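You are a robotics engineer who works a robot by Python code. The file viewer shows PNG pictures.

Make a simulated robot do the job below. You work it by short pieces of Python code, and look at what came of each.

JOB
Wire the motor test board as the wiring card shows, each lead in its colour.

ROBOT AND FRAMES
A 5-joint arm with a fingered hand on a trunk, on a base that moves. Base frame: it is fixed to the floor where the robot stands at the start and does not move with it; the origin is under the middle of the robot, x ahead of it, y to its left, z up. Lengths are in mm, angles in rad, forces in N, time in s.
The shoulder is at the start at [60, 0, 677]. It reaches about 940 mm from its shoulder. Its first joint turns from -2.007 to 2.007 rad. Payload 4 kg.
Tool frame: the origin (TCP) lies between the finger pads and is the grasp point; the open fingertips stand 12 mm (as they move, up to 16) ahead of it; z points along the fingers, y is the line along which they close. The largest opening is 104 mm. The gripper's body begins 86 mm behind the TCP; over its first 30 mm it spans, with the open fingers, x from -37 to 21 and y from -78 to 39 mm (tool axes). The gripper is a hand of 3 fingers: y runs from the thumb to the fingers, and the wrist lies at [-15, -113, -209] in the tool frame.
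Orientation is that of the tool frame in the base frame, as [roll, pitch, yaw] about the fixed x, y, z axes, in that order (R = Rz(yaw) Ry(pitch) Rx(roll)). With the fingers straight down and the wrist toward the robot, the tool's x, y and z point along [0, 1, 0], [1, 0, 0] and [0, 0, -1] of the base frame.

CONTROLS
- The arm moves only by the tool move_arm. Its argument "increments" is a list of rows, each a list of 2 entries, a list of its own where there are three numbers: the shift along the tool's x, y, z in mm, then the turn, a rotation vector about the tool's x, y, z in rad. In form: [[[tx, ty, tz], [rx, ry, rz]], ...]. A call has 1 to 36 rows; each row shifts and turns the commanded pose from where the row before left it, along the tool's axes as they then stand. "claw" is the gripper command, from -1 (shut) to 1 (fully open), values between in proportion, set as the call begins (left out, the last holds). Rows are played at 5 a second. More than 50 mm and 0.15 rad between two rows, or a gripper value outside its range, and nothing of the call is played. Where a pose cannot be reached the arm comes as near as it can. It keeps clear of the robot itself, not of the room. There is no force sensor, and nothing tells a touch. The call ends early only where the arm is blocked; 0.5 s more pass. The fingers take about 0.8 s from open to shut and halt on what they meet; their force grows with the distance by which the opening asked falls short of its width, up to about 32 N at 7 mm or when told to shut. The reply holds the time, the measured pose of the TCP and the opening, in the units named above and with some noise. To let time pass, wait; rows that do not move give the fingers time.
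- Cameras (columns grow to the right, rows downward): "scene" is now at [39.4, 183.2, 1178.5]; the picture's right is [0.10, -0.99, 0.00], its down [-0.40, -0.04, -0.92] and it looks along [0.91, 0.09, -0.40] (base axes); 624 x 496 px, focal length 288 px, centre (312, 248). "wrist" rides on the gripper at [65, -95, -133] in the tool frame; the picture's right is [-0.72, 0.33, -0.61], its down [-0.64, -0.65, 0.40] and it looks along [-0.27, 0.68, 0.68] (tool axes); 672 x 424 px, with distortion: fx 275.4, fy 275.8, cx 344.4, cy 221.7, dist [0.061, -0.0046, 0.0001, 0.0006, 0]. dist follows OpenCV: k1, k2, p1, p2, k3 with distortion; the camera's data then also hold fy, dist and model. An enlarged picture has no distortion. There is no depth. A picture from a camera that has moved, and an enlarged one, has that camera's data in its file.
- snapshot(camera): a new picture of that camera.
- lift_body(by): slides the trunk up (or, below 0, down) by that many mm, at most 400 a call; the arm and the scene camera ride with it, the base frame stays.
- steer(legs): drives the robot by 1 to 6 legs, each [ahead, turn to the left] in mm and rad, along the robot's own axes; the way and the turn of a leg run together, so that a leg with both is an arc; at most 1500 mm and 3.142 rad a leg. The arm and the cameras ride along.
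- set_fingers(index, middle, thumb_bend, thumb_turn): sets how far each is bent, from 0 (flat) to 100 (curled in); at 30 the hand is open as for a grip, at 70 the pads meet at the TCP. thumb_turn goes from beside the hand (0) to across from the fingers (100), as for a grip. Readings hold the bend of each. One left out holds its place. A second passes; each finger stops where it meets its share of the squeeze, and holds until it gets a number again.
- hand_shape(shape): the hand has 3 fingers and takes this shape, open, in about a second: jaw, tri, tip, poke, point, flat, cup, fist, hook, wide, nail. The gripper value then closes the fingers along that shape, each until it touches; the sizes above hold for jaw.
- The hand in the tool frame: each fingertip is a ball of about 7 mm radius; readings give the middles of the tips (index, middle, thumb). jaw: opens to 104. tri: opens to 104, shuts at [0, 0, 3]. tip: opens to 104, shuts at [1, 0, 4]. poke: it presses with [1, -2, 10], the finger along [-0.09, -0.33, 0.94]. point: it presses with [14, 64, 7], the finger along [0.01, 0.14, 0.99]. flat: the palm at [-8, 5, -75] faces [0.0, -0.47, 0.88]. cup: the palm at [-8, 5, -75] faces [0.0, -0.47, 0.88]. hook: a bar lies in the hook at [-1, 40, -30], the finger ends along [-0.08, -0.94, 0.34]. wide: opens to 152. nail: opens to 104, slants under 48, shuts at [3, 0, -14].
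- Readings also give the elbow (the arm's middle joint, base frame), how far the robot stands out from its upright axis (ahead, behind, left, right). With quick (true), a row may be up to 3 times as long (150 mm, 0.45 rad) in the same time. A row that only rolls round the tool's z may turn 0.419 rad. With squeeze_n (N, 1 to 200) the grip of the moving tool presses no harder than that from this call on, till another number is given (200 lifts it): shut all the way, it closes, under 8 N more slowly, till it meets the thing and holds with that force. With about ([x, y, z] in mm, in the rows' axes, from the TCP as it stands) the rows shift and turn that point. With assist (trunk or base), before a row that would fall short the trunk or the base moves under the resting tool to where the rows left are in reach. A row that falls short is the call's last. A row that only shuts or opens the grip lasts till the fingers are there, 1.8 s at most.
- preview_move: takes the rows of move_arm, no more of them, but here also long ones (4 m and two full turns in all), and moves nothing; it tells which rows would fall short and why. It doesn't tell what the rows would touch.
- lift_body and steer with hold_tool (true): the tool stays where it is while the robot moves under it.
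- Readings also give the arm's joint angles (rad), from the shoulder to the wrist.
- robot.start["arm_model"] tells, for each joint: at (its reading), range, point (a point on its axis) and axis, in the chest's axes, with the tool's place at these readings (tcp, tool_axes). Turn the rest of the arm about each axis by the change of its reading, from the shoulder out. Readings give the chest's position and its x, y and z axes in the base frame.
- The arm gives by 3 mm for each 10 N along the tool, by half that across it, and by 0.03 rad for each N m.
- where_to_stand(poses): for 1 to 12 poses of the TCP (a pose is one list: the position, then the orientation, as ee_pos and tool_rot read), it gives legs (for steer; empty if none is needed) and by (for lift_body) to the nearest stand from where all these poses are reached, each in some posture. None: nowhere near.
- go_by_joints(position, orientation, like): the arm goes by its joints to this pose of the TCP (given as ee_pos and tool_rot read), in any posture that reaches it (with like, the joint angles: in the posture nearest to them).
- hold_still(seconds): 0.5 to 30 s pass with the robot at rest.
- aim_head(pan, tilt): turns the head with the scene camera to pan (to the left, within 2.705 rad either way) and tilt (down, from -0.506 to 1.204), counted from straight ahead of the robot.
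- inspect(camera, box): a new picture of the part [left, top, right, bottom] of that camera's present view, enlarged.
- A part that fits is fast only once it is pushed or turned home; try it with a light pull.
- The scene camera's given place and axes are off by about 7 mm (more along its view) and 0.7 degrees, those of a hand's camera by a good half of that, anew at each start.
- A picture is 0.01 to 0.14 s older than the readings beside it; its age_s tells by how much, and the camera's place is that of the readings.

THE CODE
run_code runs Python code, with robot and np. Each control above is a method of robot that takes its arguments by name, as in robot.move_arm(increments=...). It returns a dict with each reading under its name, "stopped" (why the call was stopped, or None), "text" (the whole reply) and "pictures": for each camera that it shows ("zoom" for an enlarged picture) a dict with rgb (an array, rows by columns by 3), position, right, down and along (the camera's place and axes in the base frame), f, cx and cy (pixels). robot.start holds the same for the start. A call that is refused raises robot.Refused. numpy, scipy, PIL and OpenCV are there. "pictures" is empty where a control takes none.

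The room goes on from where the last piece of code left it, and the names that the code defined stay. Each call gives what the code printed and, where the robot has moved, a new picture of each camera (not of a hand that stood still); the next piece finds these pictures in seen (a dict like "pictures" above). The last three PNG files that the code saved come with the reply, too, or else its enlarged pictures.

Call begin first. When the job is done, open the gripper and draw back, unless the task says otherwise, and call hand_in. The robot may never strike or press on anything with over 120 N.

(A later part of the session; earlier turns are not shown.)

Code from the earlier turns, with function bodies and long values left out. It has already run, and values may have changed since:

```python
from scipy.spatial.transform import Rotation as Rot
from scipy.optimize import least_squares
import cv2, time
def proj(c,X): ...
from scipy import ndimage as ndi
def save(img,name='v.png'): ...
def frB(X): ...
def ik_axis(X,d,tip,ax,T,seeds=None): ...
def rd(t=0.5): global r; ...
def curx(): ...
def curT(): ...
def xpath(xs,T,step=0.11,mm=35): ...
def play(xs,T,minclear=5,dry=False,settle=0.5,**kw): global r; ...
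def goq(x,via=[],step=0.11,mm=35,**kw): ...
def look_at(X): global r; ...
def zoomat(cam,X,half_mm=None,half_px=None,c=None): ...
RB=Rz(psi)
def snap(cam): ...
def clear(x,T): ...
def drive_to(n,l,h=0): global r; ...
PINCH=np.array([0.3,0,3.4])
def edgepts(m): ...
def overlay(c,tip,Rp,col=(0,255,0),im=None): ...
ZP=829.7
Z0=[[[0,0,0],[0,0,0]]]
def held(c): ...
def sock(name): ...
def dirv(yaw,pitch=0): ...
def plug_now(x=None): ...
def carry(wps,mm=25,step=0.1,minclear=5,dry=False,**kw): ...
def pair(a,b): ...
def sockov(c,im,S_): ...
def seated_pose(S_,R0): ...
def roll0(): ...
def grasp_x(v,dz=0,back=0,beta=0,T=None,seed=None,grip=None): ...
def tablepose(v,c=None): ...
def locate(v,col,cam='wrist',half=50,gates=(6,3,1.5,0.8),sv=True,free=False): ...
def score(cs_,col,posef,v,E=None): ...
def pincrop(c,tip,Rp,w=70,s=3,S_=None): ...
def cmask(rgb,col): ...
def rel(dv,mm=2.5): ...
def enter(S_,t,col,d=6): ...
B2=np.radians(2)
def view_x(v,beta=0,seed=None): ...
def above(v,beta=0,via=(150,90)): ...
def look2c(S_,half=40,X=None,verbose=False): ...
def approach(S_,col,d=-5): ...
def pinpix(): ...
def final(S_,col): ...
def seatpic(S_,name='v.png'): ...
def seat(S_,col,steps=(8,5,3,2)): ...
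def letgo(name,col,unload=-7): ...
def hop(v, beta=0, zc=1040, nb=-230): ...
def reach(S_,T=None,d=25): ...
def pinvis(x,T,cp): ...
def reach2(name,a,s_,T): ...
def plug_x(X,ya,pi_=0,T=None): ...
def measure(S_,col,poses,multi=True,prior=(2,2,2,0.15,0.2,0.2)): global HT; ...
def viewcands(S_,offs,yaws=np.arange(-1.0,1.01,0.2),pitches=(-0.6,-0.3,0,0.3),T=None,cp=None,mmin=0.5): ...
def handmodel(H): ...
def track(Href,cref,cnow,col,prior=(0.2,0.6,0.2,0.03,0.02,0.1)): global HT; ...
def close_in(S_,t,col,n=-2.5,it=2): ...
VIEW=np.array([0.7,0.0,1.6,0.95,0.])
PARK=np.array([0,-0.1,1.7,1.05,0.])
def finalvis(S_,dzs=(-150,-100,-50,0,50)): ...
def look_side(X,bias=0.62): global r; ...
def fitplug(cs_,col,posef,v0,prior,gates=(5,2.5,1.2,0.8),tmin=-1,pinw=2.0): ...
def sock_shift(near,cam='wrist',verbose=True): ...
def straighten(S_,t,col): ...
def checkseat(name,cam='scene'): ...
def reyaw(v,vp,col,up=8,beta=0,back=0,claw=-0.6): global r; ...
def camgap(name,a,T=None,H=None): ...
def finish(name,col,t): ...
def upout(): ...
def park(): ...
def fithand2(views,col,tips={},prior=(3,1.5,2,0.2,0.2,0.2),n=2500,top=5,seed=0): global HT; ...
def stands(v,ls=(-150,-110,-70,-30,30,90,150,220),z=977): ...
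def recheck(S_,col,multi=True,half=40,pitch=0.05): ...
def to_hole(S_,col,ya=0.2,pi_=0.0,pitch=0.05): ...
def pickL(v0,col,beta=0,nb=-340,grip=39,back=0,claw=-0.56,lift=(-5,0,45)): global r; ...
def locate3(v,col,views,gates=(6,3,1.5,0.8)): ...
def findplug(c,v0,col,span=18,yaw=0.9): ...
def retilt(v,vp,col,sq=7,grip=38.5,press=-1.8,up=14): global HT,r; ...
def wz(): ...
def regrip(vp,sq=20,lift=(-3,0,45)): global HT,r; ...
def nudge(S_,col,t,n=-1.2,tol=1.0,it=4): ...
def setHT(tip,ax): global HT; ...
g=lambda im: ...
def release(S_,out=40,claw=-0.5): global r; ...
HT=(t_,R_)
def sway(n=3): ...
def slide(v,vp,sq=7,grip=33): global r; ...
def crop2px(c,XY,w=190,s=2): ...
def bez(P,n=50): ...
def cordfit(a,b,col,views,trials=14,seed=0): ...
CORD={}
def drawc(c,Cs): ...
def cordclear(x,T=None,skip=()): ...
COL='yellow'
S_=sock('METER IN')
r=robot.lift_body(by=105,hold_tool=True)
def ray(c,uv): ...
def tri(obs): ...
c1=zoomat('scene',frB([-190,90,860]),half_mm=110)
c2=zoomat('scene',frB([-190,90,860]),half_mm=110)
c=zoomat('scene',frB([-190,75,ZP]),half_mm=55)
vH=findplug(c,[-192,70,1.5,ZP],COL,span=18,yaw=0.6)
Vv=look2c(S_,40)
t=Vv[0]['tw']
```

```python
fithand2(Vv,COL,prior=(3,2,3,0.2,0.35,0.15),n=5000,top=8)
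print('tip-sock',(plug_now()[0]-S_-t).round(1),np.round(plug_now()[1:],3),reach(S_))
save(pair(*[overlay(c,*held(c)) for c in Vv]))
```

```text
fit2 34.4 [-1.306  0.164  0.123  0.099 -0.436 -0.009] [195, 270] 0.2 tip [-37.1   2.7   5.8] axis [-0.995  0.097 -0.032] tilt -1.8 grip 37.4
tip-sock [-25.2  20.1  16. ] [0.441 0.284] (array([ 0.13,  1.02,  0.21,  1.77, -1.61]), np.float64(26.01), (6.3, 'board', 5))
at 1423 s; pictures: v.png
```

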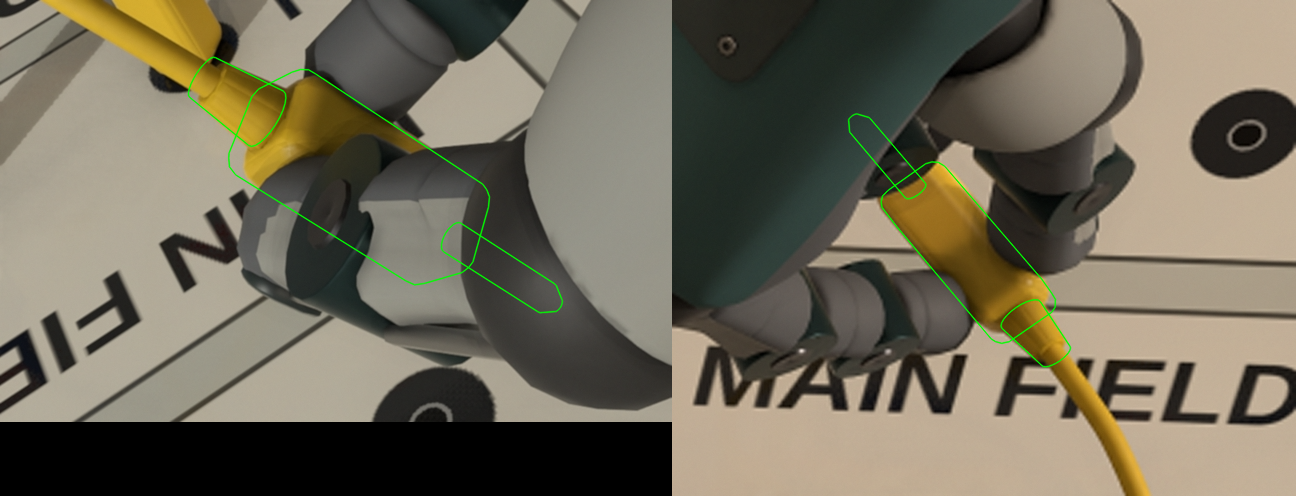

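```python
for o in viewcands(S_,[[-15,0,0]],yaws=np.arange(-0.6,0.71,0.1),pitches=(-0.2,-0.1,0,0.1,0.2,0.3,0.4),mmin=-1): print(o)
T0=curT()
for dz in (0,60,120):
    T=(T0[0]+[0,0,dz],T0[1])
    for ya,pi_ in ((0,0),(0,0.2),(0.2,0.15),(-0.2,0.15)):
        x,e=ik_axis(frB(S_+[3,0,0]),RB@dirv(ya,pi_),HT[0],HT[1][:,0],T,[curx()]);print(dz,ya,pi_,x.round(2),round(e,1),clear(x,T),round(pinvis(x,T,snap('scene')['position']+[0,0,dz])[0],1))
```

```text
([-15, 0, 0], -0.0, 0.2, 0.2, array([-0.68,  0.2 ,  0.71]), 48, array([ 0.13,  0.63,  0.92,  1.35, -1.6 ]))
([-15, 0, 0], 0.1, 0.2, -0.3, array([-0.65,  0.14,  0.75]), 51, array([ 0.14,  0.61,  0.95,  1.33, -1.7 ]))
([-15, 0, 0], -0.2, 0.3, -0.5, array([-0.65,  0.34,  0.68]), 49, array([ 0.13,  0.57,  1.05,  1.19, -1.4 ]))
([-15, 0, 0], -0.1, 0.3, 2.4, array([-0.63,  0.29,  0.72]), 51, array([ 0.13,  0.55,  1.07,  1.18, -1.5 ]))
([-15, 0, 0], -0.0, 0.3, 3.5, array([-0.61,  0.24,  0.76]), 53, array([ 0.13,  0.54,  1.1 ,  1.17, -1.6 ]))
([-15, 0, 0], 0.1, 0.3, 1.7, array([-0.58,  0.2 ,  0.79]), 56, array([ 0.14,  0.52,  1.13,  1.15, -1.7 ]))
([-15, 0, 0], 0.2, 0.3, -0.0, array([-0.53,  0.16,  0.83]), 59, array([ 0.14,  0.5 ,  1.17,  1.12, -1.8 ]))
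([-15, 0, 0], -0.1, 0.4, 1.3, array([-0.55,  0.32,  0.77]), 56, array([ 0.13,  0.47,  1.23,  1.01, -1.5 ]))
([-15, 0, 0], -0.0, 0.4, 1.5, array([-0.53,  0.28,  0.8 ]), 58, array([ 0.13,  0.46,  1.25,  0.99, -1.59]))
([-15, 0, 0], 0.1, 0.4, 1.2, array([-0.5 ,  0.24,  0.83]), 61, array([ 0.14,  0.45,  1.28,  0.97, -1.69]))
([-15, 0, 0], 0.2, 0.4, -0.9, array([-0.46,  0.21,  0.86]), 63, array([ 0.14,  0.43,  1.31,  0.94, -1.78]))
0 0 0 [ 0.13  1.02  0.21  1.83 -1.61] 13.4 (14.6, 'board', 5) -11.0
0 0 0.2 [ 0.13  0.72  0.77  1.41 -1.6 ] 0.0 (11.3, 'board', 4) -3.1
0 0.2 0.15 [ 0.14  0.74  0.73  1.47 -1.81] 0.0 (19.2, 'board', 4) -3.5
0 -0.2 0.15 [ 0.12  0.86  0.5   1.59 -1.4 ] 0.0 (-3.2, 'board', 5) -9.6
60 0 0 [ 0.13  1.01  0.39  1.71 -1.6 ] 0.0 (4.1, 'board', 5) -17.3
60 0 0.2 [ 0.13  0.7   0.98  1.23 -1.6 ] 0.0 (11.3, 'board', 4) 0.4
60 0.2 0.15 [ 0.14  0.71  0.96  1.28 -1.81] 0.0 (19.2, 'board', 4) -1.9
60 -0.2 0.15 [ 0.12  0.79  0.81  1.36 -1.4 ] 0.0 (-3.2, 'board', 5) -6.3
120 0 0 [ 0.13  0.93  0.71  1.47 -1.6 ] 0.0 (4.1, 'board', 5) -10.7
120 0 0.2 [ 0.13  0.72  1.12  1.07 -1.6 ] 0.0 (11.3, 'board', 4) 3.7
120 0.2 0.15 [ 0.14  0.73  1.1   1.13 -1.81] 0.0 (19.2, 'board', 4) -0.8
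120 -0.2 0.15 [ 0.12  0.79  0.98  1.19 -1.4 ] 0.0 (-3.2, 'board', 5) -1.6
at 1423 s; pictures: none, as the robot has not moved
```

```python
carry([(S_+t+[-24,3,3],0.1,0.3),(S_+t+[-15,0,-2],0.0,0.3)],mm=7,step=0.07,minclear=2)
sway(2)
t,Vv=recheck(S_,COL,pitch=0.1)
save(np.hstack([pincrop(c,*held(c),w=190,s=2,S_=S_) for c in Vv]),'a.png');save(pair(*[overlay(c,*held(c)) for c in Vv]))
```

```text
thumb x [-0.9, -0.9] 6.7
  tw [ 0.  -0.4  0. ] ts [ 0.   0.3 -0.1]
fit2 37.7 [ 1.637  0.04  -0.345 -0.02  -0.036 -0.006] [212, 348] 0.2 tip [-38.7   2.6   4.7] axis [-0.994  0.088 -0.067] tilt -3.8 grip 38.9
tip-sock [-13.6   0.1  -0.5] [0.021 0.328]
at 1427 s; pictures: scene, wrist, a.png, v.png
```

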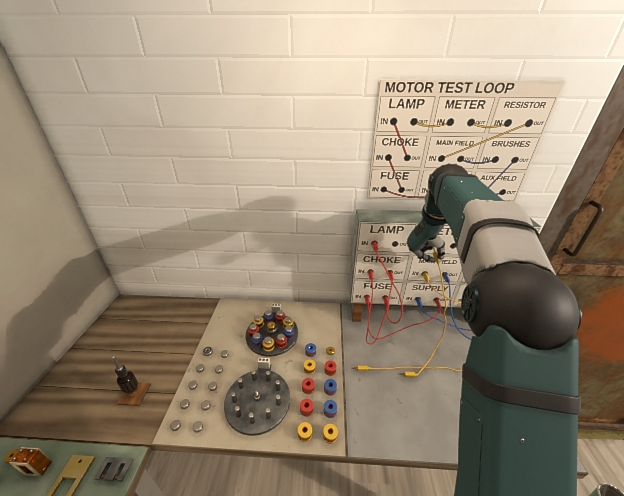

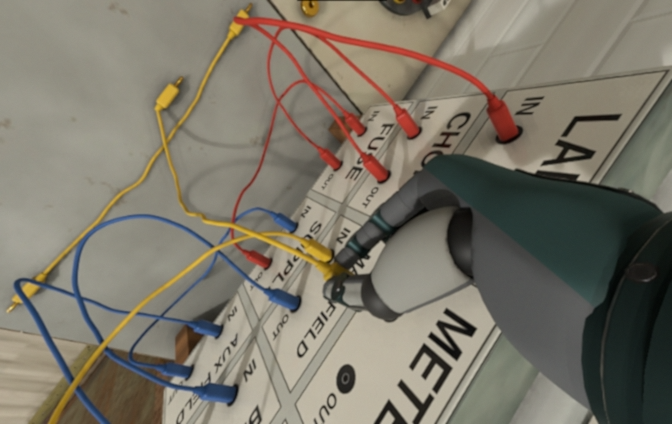

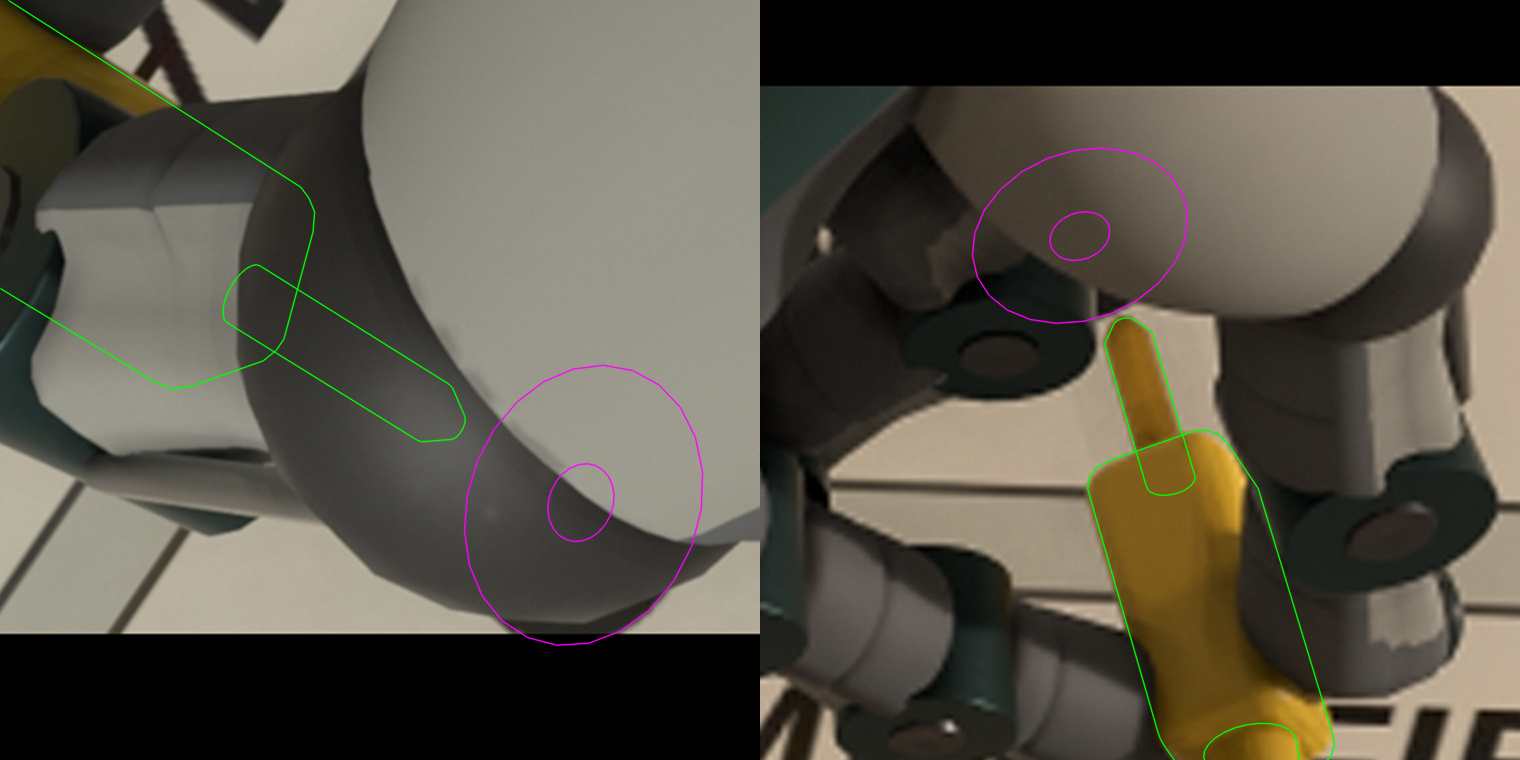

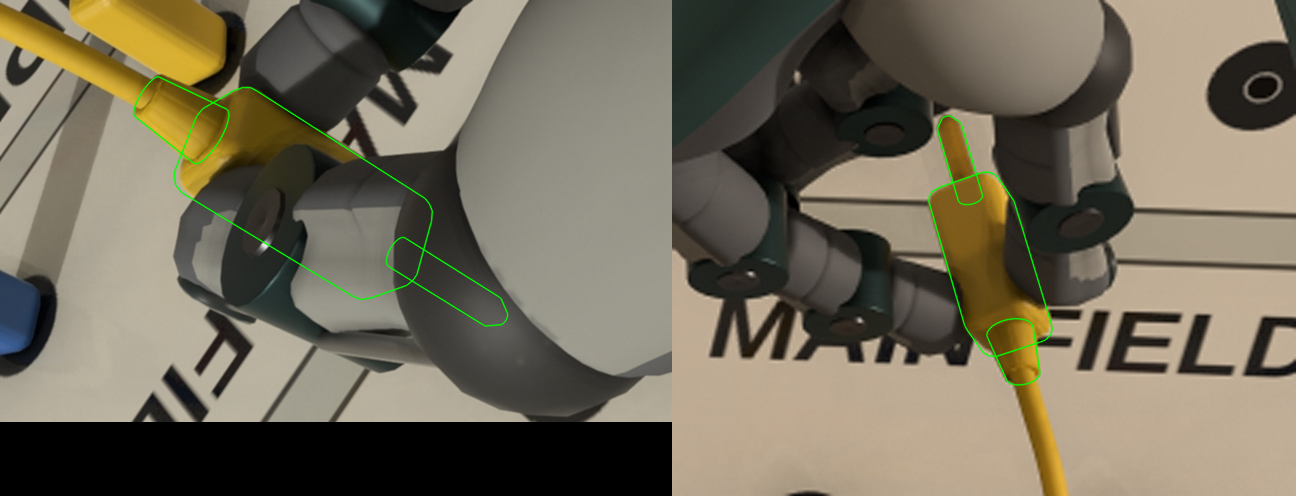

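```python
off=plug_now()[0]-S_-t;rel(np.array([-2.5,0,-0.6])-off,mm=2.5)
t,Vv=recheck(S_,COL,multi=False,pitch=0.03)
save(np.hstack([pincrop(c,*held(c),w=190,s=2,S_=S_) for c in Vv]))
```

```text
tw [ 0.2 -0.5  0.4] ts [ 0.   0.3 -0.1]
fit [-0.01   0.06   0.085  0.025 -0.005 -0.005] [236, 334] 0.2 tip [-38.7   2.5   4.4] axis [-0.994  0.083 -0.072] tilt -4.1 cam front -95.3
tip-sock [-2.9  0.2 -0.1] [0.021 0.337]
at 1429 s; pictures: scene, wrist, v.png
```

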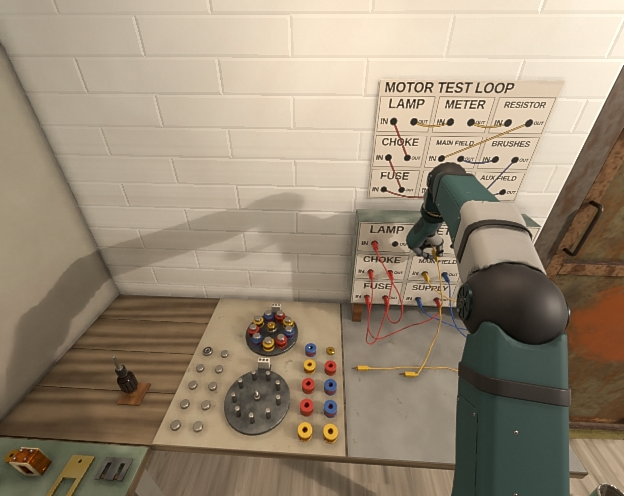

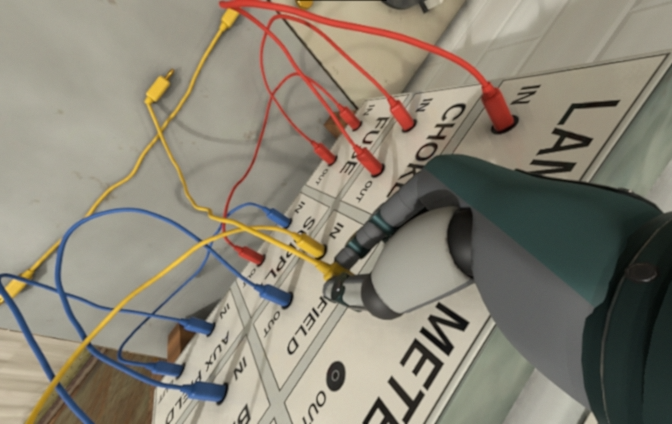

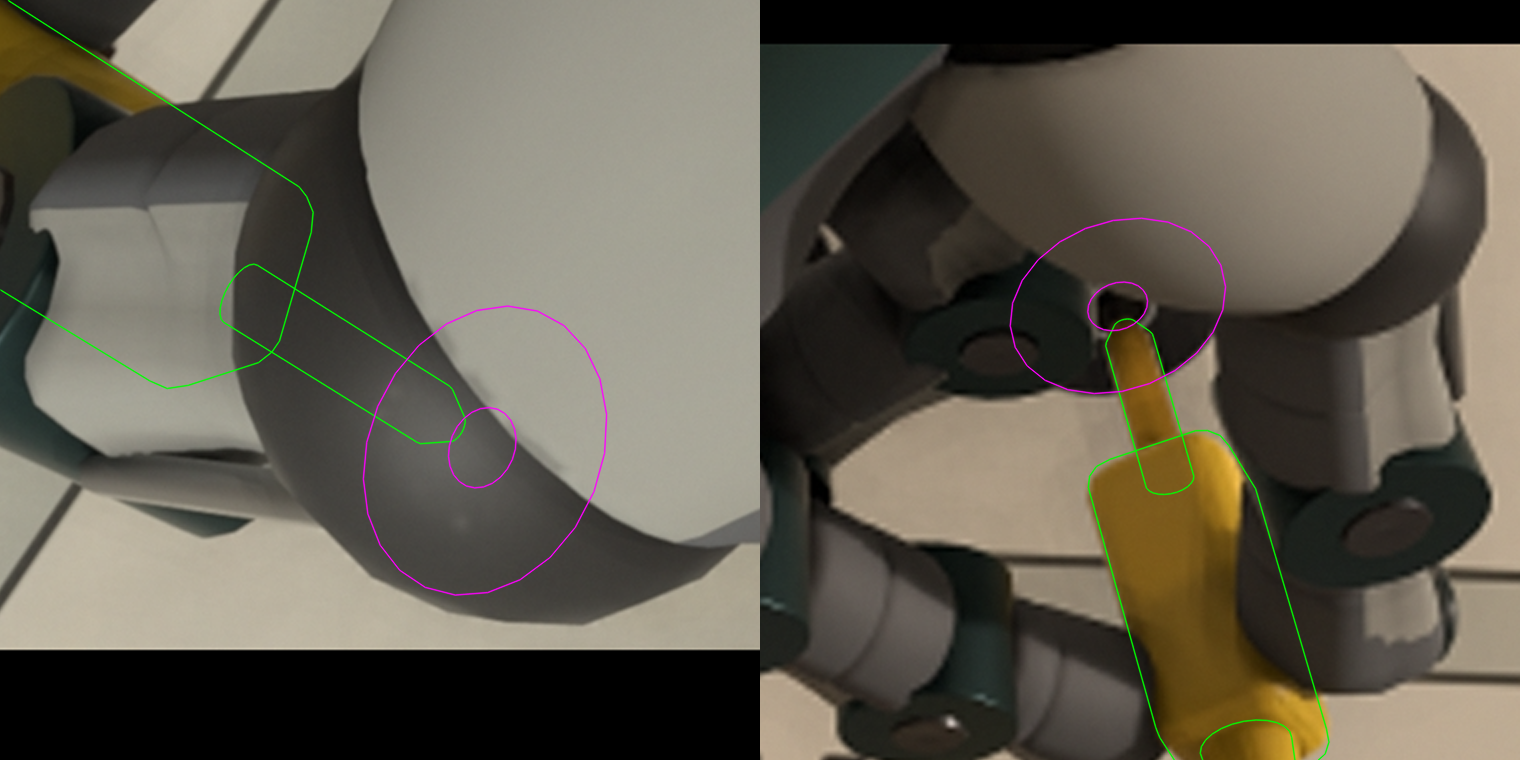

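```python
def pivotHT(H,deg):
    # turn the plug about the tool's y axis through the pinch so that its tilt grows by deg
    ax=H[1][:,0];g=(H[0]-PINCH)@ax;G=H[0]-g*ax
    Q=Rot.from_rotvec(np.array([0,-np.sign(ax[0]),0])*np.radians(deg)).as_matrix();return G+Q@(H[0]-G),Q@H[1]
def toggle(S_,t,deg,lat=(0,0),d0=2.6,d1=6.5,n=10):
    global HT
    off=plug_now()[0]-(S_+t);p0,ya,pi_=plug_now(curx());_,yb,pb=plug_now();base=p0-off+[0,lat[0],lat[1]]
    carry([(base+[d0,0,0],ya,pi_)],mm=1.4,minclear=0)
    T=curT();xs=[curx()];H0=HT
    for s in np.linspace(0,1,n+1)[1:]:
        H=pivotHT(H0,deg*s);x,e=ik_axis(frB(base+[d0+(d1-d0)*s**1.3,0,0]),RB@dirv(ya-yb*s,pi_-pb*s),H[0],H[1][:,0],T,[xs[-1]]);assert e<0.3;xs.append(x)
    play(xs,T,minclear=0);HT=H;print('tilt now %.1f'%np.degrees(np.arcsin(HT[1][2,0])),(plug_now()[0]-S_-t).round(1),np.round(plug_now()[1:],3),r['width'],r['fingertips'])
toggle(S_,t,27,lat=(-0.3,0.2))
Vv=look2c(S_,40);save(pair(*[sockov(c,overlay(c,*held(c)),S_) for c in Vv]))
```

```text
tilt now 22.8 [7.  0.2 0.5] [-0.001 -0.002] 6.8 [[1.0, 9.5, 4.0], [-8.2, -2.2, -58.3], [-1.3, -10.8, 2.6]]
  tw [-0.2 -0.  -0.2] ts [ 0.1  0.3 -0.1]
at 1433 s; pictures: scene, wrist, v.png
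```

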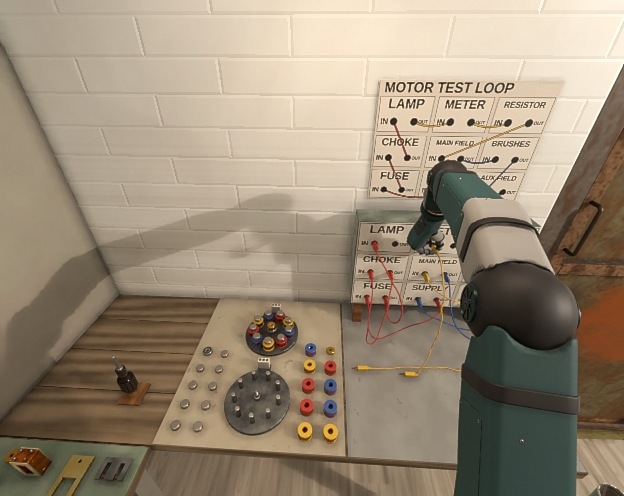

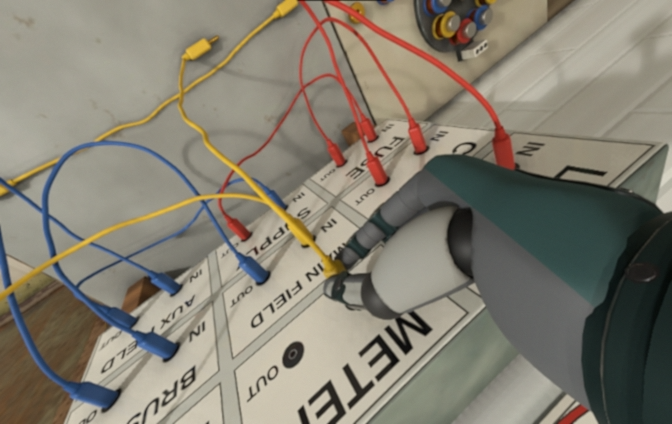

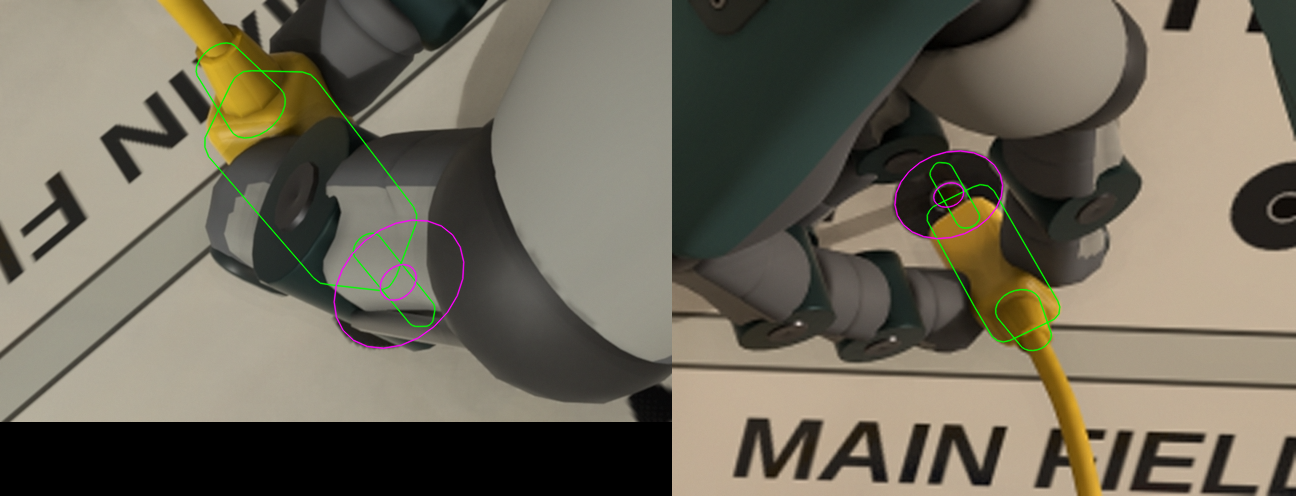

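```python
fithand2(Vv,COL,prior=(3,1.5,1.5,0.15,0.1,0.08),n=1500,top=5)
t=Vv[0]['tw'];print('tip-sock',(plug_now()[0]-S_-t).round(1),np.round(plug_now()[1:],3))
save(np.hstack([pincrop(c,*held(c),w=190,s=2,S_=S_) for c in Vv]),'a.png');save(pair(*[overlay(c,*held(c)) for c in Vv]))
cz=zoomat('scene',frB(S_+[-8,0,0]),half_mm=22);save((255*(cz['rgb']/255.)**0.6).astype('u1'),'b.png')
```

```text
fit2 25.4 [-2.4    0.363  0.575 -0.185  0.12   0.005] [177, 214] 0.26 tip [-31.8   2.7  24.9] axis [-0.865  0.086  0.494] tilt 29.6 grip 38.6
tip-sock [ 4.8 -2.4 -2.1] [-0.076 -0.095]
at 1433 s; pictures: a.png, v.png, b.png
```

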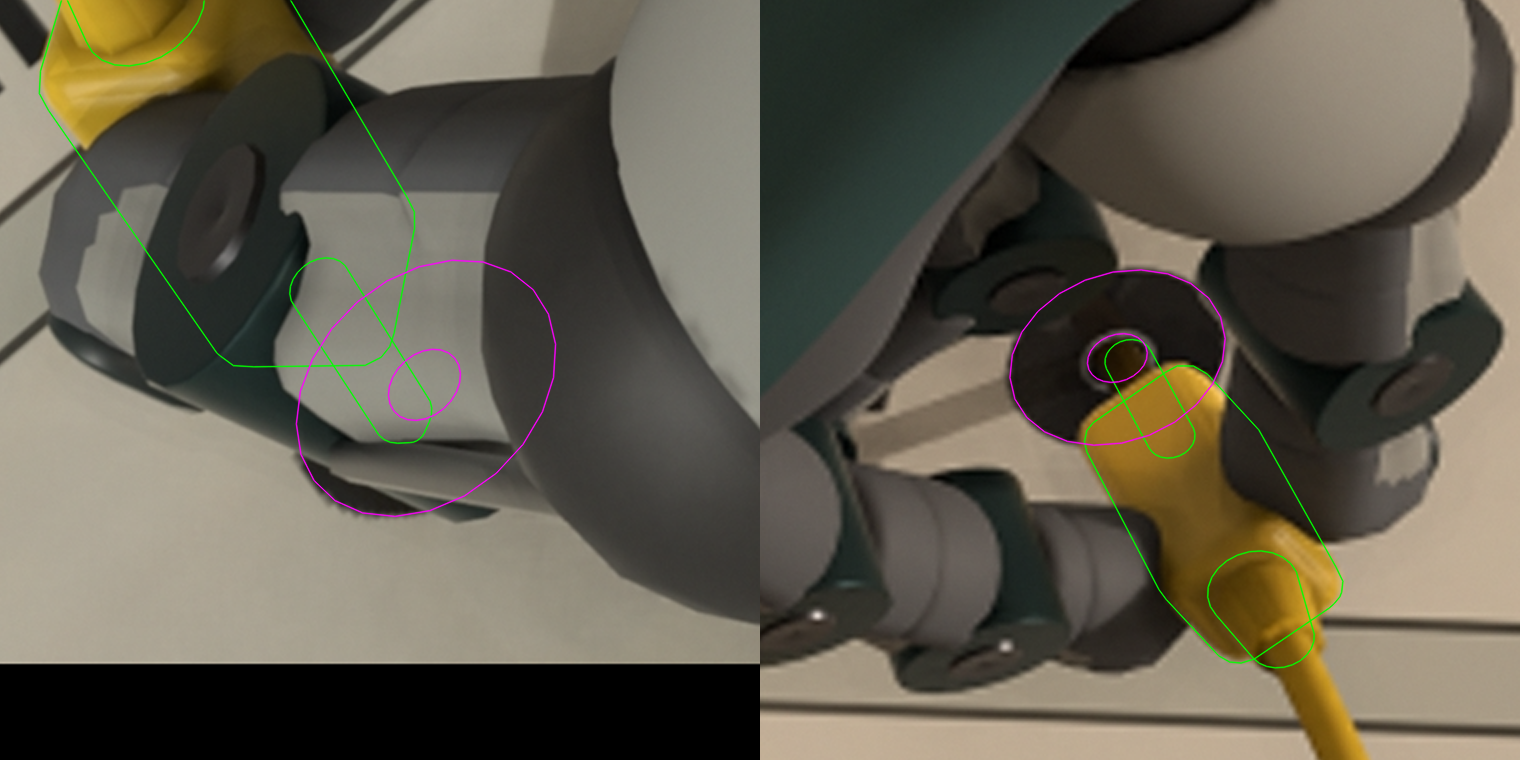

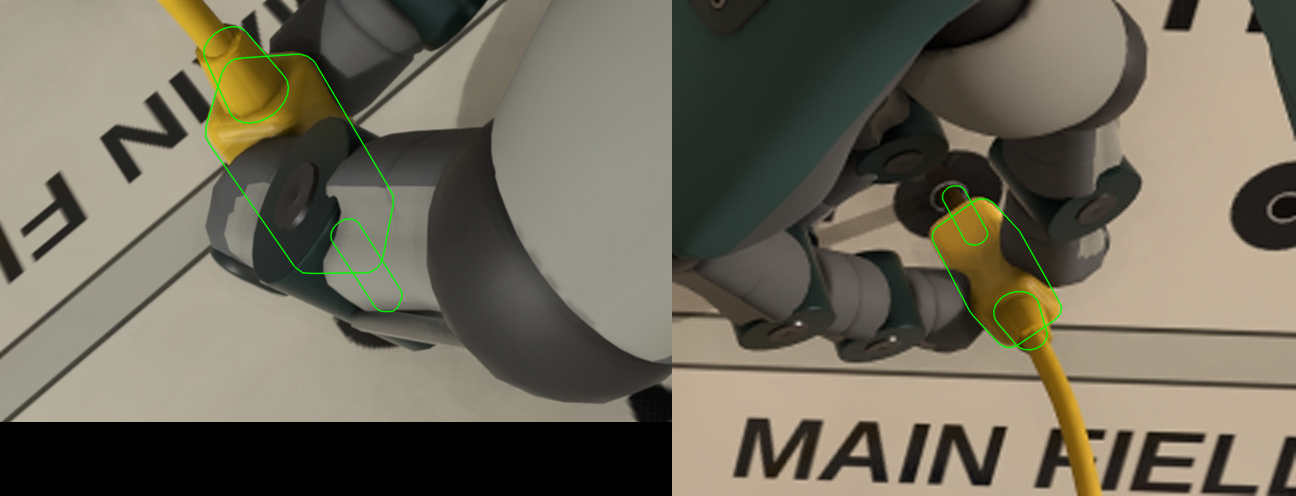

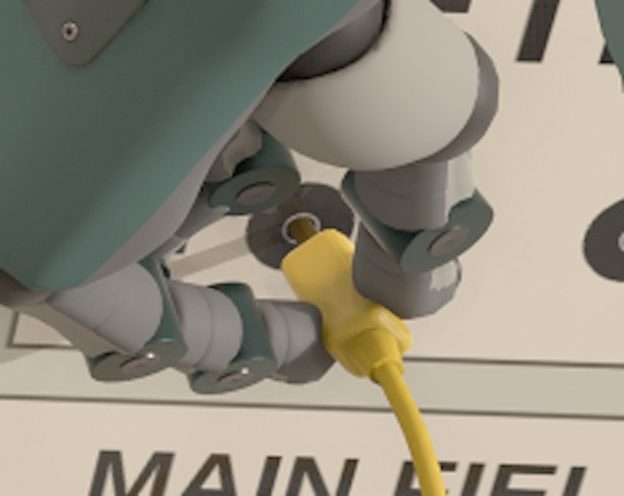

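```python
R0_=roll0();pf=seated_pose(S_,R0_);E=[edgepts(cmask(c['rgb'],COL))[::3] for c in Vv];best=None
for d0 in (2,4,6):
  for a in (-0.05,0,0.05):
    for b in (-0.05,0,0.05):
        vv,cnt,rms=fitplug(Vv,COL,pf,[d0,0,0,0,a,b],[3,0.2,0.2,0.1,0.05,0.05],(2,1.2,0.8),0.3);s=score(Vv,COL,pf,vv,E)
        if best is None or s>best[0]: best=(s,vv,cnt,rms)
print(best);tip,Rp=pf(best[1]);p,R=Vv[0]['tool'];HT=(R.T@(tip-p),R.T@Rp)
print('tip-sock',(plug_now()[0]-S_-t).round(1),np.round(plug_now()[1:],3),'tilt %.1f'%np.degrees(np.arcsin(HT[1][2,0])))
save(pair(*[overlay(c,*held(c)) for c in Vv]))
```

```text
(np.float64(26.187873181559016), array([ 4.568, -0.021,  0.04 ,  0.029,  0.061, -0.024]), [177, 117], 0.20627506508245297)
tip-sock [ 4.6 -0.1 -0.2] [-0.024 -0.061] tilt 26.1
at 1433 s; pictures: v.png
```

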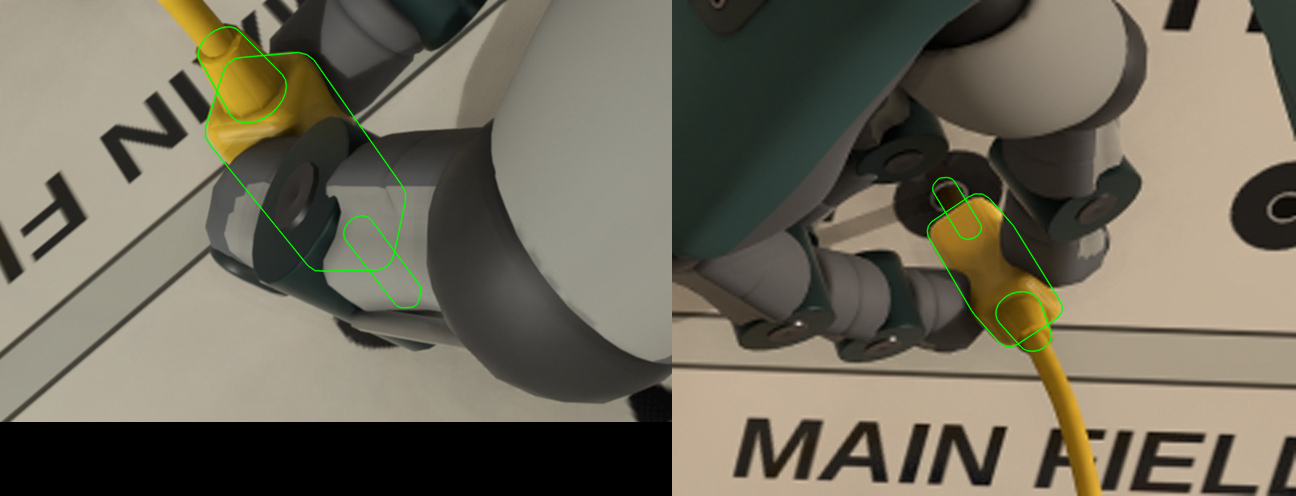

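```python
off=plug_now()[0]-(S_+t);p0,ya,pi_=plug_now(curx());_,yb,pb=plug_now();base=p0-off
carry([(base+[5.5,0,0],ya-yb*0.5,pi_-pb*0.5),(base+[6.5,0,0],ya-yb,pi_-pb)],mm=1.0,step=0.02,minclear=0)
print((plug_now()[0]-S_-t).round(1),np.round(plug_now()[1:],3),reach(S_))
d=seat(S_,COL,(8,5,3,2.3))
```

```text
[ 5.6 -0.6  1.4] [-0.004  0.001] (array([ 0.12,  0.56,  1.07,  1.08, -1.9 ]), np.float64(0.0), (9.6, 'board', 4))
push 8 -> [11.7 -0.3  2.2] -0.004 -0.001 5.8 [2.4, 9.4, 4.1] [-0.7, -10.0, 2.2]
push 5 -> [16.5 -1.   1.5] -0.005 -0.002 5.9 [2.0, 8.0, 5.0] [-0.1, -10.3, 1.9]
push 3 -> [17.4 -0.2  0.5] -0.004 -0.006 5.9 [2.0, 8.0, 5.0] [-0.1, -10.3, 1.9]
push 2.3 -> [19.5 -0.7  1.5] -0.003 -0.005 6.0 [2.0, 8.0, 5.0] [1.2, -10.0, 1.3]
depth [18.78 -0.36 -0.48 -0.01 -0.03  0.02] [219, 96] 0.19
at 1441 s; pictures: scene, wrist, v.png
```

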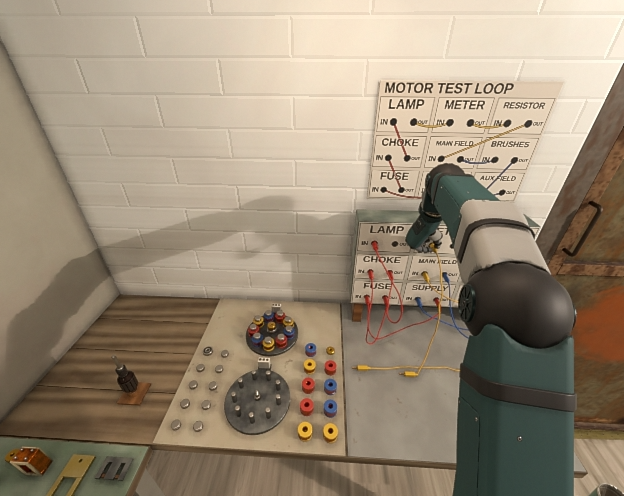

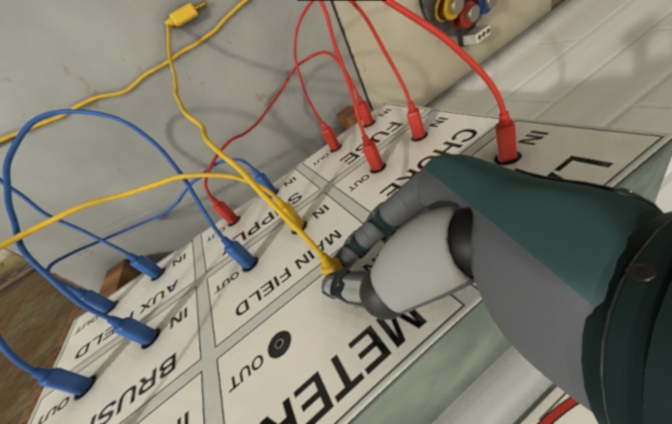

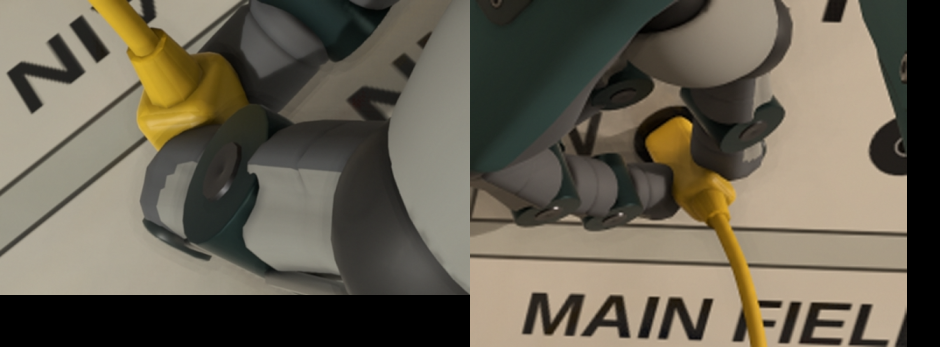

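```python
letgo('METER IN',COL)
```

```text
push -7 -> [16.  -0.2  0.2] -0.005 -0.001 6.0 [0.8, 8.8, 4.3] [-1.0, -10.4, 2.2]
open 26.8 [[0.1, 21.6, 3.7], [-9.2, -4.1, -47.8], [0.4, -20.7, 1.6]] tip
  tw [0.1 0.  0.1] ts [ 0.1  0.3 -0.1]
depth [16.18  0.2   0.19 -0.01  0.01  0.01] [252, 139] 0.17
at 1447 s; pictures: scene, wrist, a.png
```

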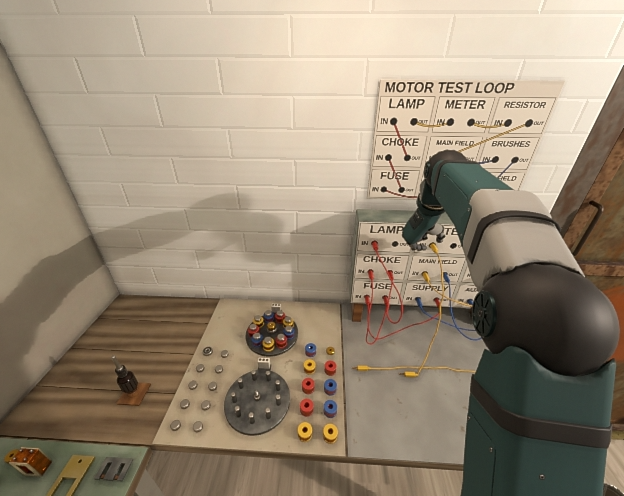

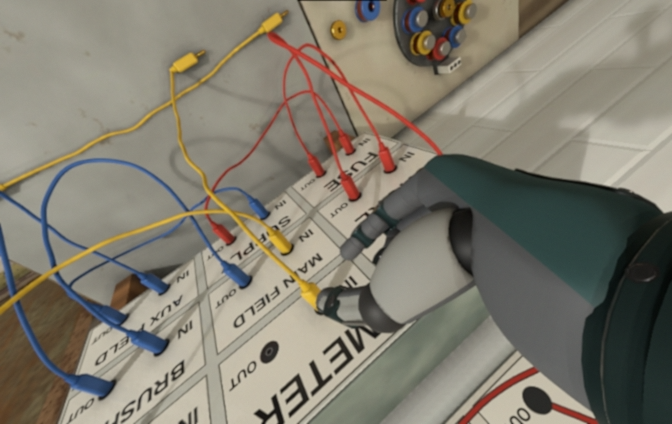

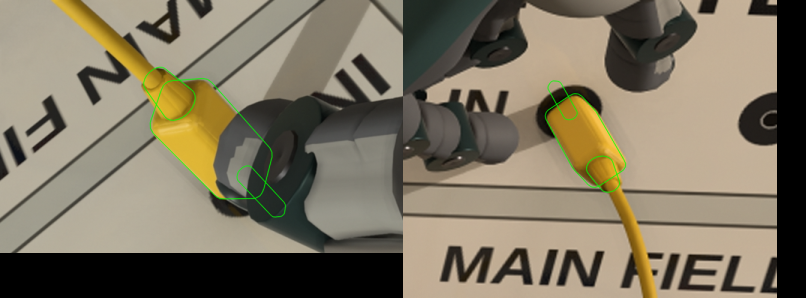

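```python
cwA=snap('wrist')
upout();goq(PARK,minclear=25);r=robot.lift_body(by=-103);rd();print(r['chest position'])
goq(VIEW);look_at(frB([-150,50,930]));rd()
vH,c=locate(vH,COL,'scene',free=True,gates=(6,3,1.5,0.8),sv=False);im=overlay(c,*tablepose(vH))
csA=zoomat('scene',frB([-130,40,980]),half_mm=220);save(pair(im,csA['rgb']))
stands(vH[:4])
```

```text
[127.1, 186.2, 982.7]
plug scene [-188.676   74.753    1.574  829.686   -0.087    0.001] [425] 0.12
[(-150, 0.0, 16.8, 1.0), (-110, 0.0, 13.4, 1.0), (-70, 0.0, 10.0, 1.0), (-30, 0.0, 6.7, 1.0), (30, 0.0, 1.7, 1.0), (90, 0.0, -3.2, 1.0), (150, 0.0, -8.1, 1.0), (220, 0.0, -14.0, 1.0)]
at 1461 s; pictures: scene, wrist, v.png
```

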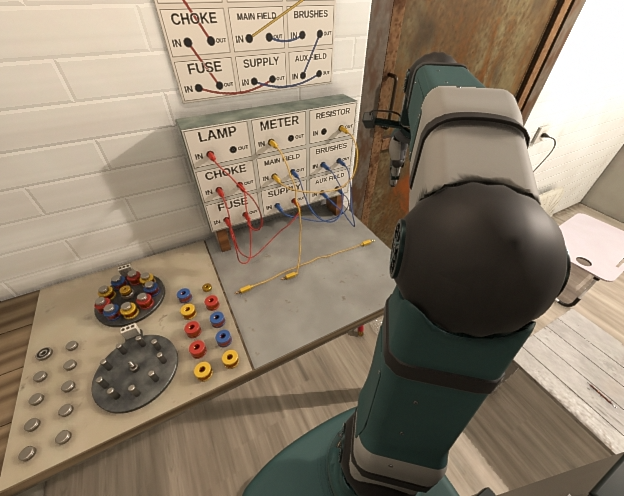

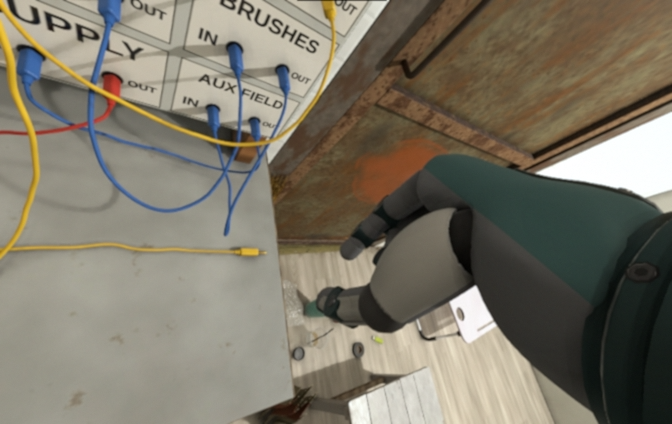

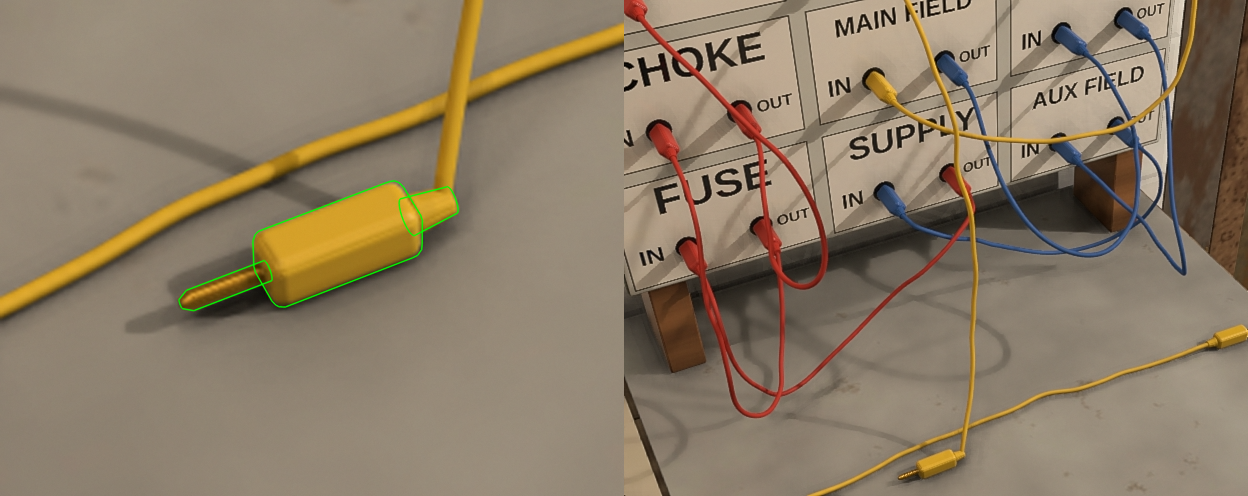

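```python
park();drive_to(-728,-152)
look_at(frB([-150,50,930]));rd()
vH,c=locate(vH[:4],COL,'scene',gates=(6,3,1.5,0.8),sv=False)
csB=zoomat('scene',frB([-130,40,980]),half_mm=220);cwB=snap('wrist')
def freefit(A,B,col,views,init,trials=10,L=372):
    DT=[]
    for c in views:
        f=cv2.GaussianBlur(c['rgb'].astype('f4'),(0,0),0.6);R_,G_,B_=f[...,0],f[...,1],f[...,2];mx=f.max(2)+8
        DT.append(ndi.distance_transform_edt(~(((R_-B_)/mx>0.5)&((G_-B_)>0.52*(R_-B_)))))
    def curve(v): return bez([A]+list(v.reshape(-1,3))+[B],70)
    def res(v):
        C=curve(v);o=[(np.linalg.norm(np.diff(C,axis=0),axis=1).sum()-L)/6]+list((v-init.ravel())/80)
        for c,D in zip(views,DT):
            u=proj(c,frB(C));ins=(u[:,0]>0)&(u[:,0]<D.shape[1]-1)&(u[:,1]>0)&(u[:,1]<D.shape[0]-1)
            o+=list(np.where(ins,ndi.map_coordinates(D,[u[:,1],u[:,0]],order=1,mode='nearest'),1.0)/2)
        return np.array(o)
    rng=np.random.default_rng(0);best=None
    for k in range(trials):
        o=least_squares(res,init.ravel()+rng.normal(size=init.size)*15,loss='soft_l1',x_scale=10,max_nfev=60)
        if best is None or o.cost<best.cost: best=o
    print('cost',best.cost);return curve(best.x)
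A=sock('METER IN')+[-38,0,0];B=np.array([vH[0]-21*np.cos(vH[2]),vH[1]-21*np.sin(vH[2]),ZP])
init=np.array([A+(B-A)*s+[-15,0,0] for s in (0.17,0.33,0.5,0.67,0.83)])
CH=freefit(A,B,COL,[csA,csB],init);CORD['H']=CH;print(CH[::-1][:36:3].round())
save(pair(drawc(csA,[CH]),drawc(csB,[CH])))
for g in (34,36,38.5):
    for dz,bk in ((0,0),(10,0),(20,0),(25,20),(50,50)):
        x,e,a,_=grasp_x(vH,dz,bk,B2,grip=g);print(g,dz,bk,round(a),cordclear(x),cordclear(x,skip=('H',)))
```

```text
base [-725.305 -150.782    0.009] z 983.9
plug scene [-188.39    75.61     1.574  829.686] [389] 0.16
cost 2.3698354911905097
[[-188.   55.  830.]
 [-180.   48.  840.]
 [-173.   42.  852.]
 [-167.   37.  865.]
 [-161.   32.  878.]
 [-155.   27.  892.]
 [-151.   23.  906.]
 [-146.   20.  921.]
 [-142.   17.  936.]
 [-138.   16.  950.]
 [-134.   14.  966.]
 [-130.   14.  981.]]
34 0 0 18 (0.7, 'H', 5) (78.0, 'MAIN OUT', 12)
34 10 0 18 (4.6, 'H', 5) (73.6, 'MAIN OUT', 11)
34 20 0 18 (8.3, 'H', 5) (69.1, 'MAIN OUT', 11)
34 25 20 19 (14.6, 'H', 4) (76.0, 'MAIN OUT', 11)
34 50 50 20 (46.8, 'H', 4) (82.3, 'MAIN OUT', 5)
36 0 0 18 (-0.6, 'H', 5) (76.8, 'MAIN OUT', 12)
36 10 0 18 (3.4, 'H', 5) (72.2, 'MAIN OUT', 11)
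36 20 0 18 (7.1, 'H', 5) (67.7, 'MAIN OUT', 11)
36 25 20 19 (13.2, 'H', 4) (74.6, 'MAIN OUT', 11)
36 50 50 20 (46.1, 'H', 4) (80.9, 'MAIN OUT', 5)
38.5 0 0 18 (-2.0, 'H', 5) (75.2, 'MAIN OUT', 12)
38.5 10 0 18 (2.0, 'H', 5) (70.5, 'MAIN OUT', 11)
38.5 20 0 18 (5.7, 'H', 5) (65.8, 'MAIN OUT', 11)
38.5 25 20 18 (11.5, 'H', 4) (72.8, 'MAIN OUT', 11)
38.5 50 50 20 (45.3, 'H', 4) (79.1, 'MAIN OUT', 5)
at 1477 s; pictures: scene, wrist, v.png
```

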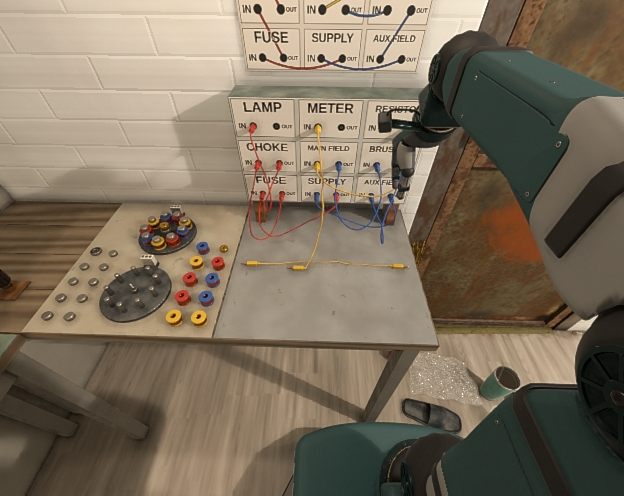

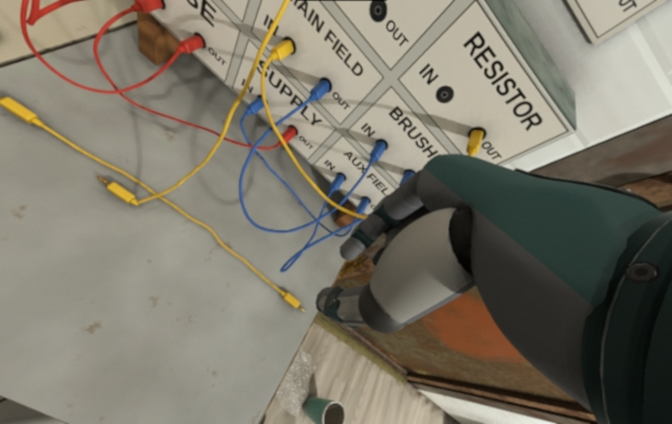

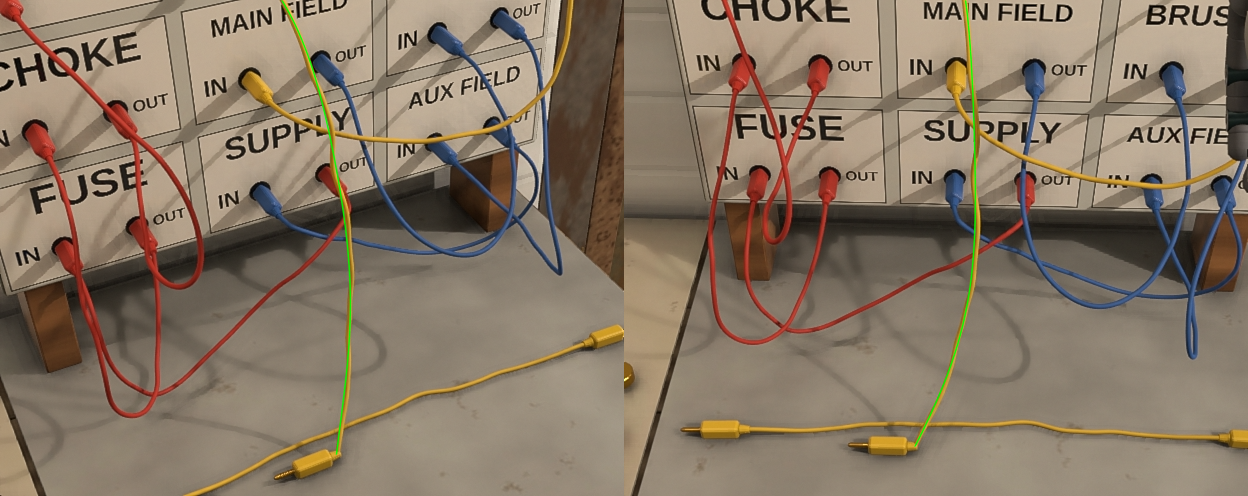

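```python
r=robot.move_arm(increments=Z0,claw=-0.57)
T=curT();x=grasp_x(vH,0,0,B2)[0]
via=[grasp_x(vH,220,130,B2,seed=x)[0],grasp_x(vH,90,90,B2,seed=x)[0]];xv=grasp_x(vH,35,40,B2,seed=x,grip=50)[0]
xs=xpath([curx()]+via+[xv],T,0.11,35);print(min(cordclear(q) for q in xs))
play(xs,T,minclear=10)
va,c=locate(vH,COL)
```

```text
(27.5, 'H', 4)
plug wrist [-187.666   75.208    1.574  829.686] [524] 0.16
at 1483 s; pictures: scene, wrist, v.png
```

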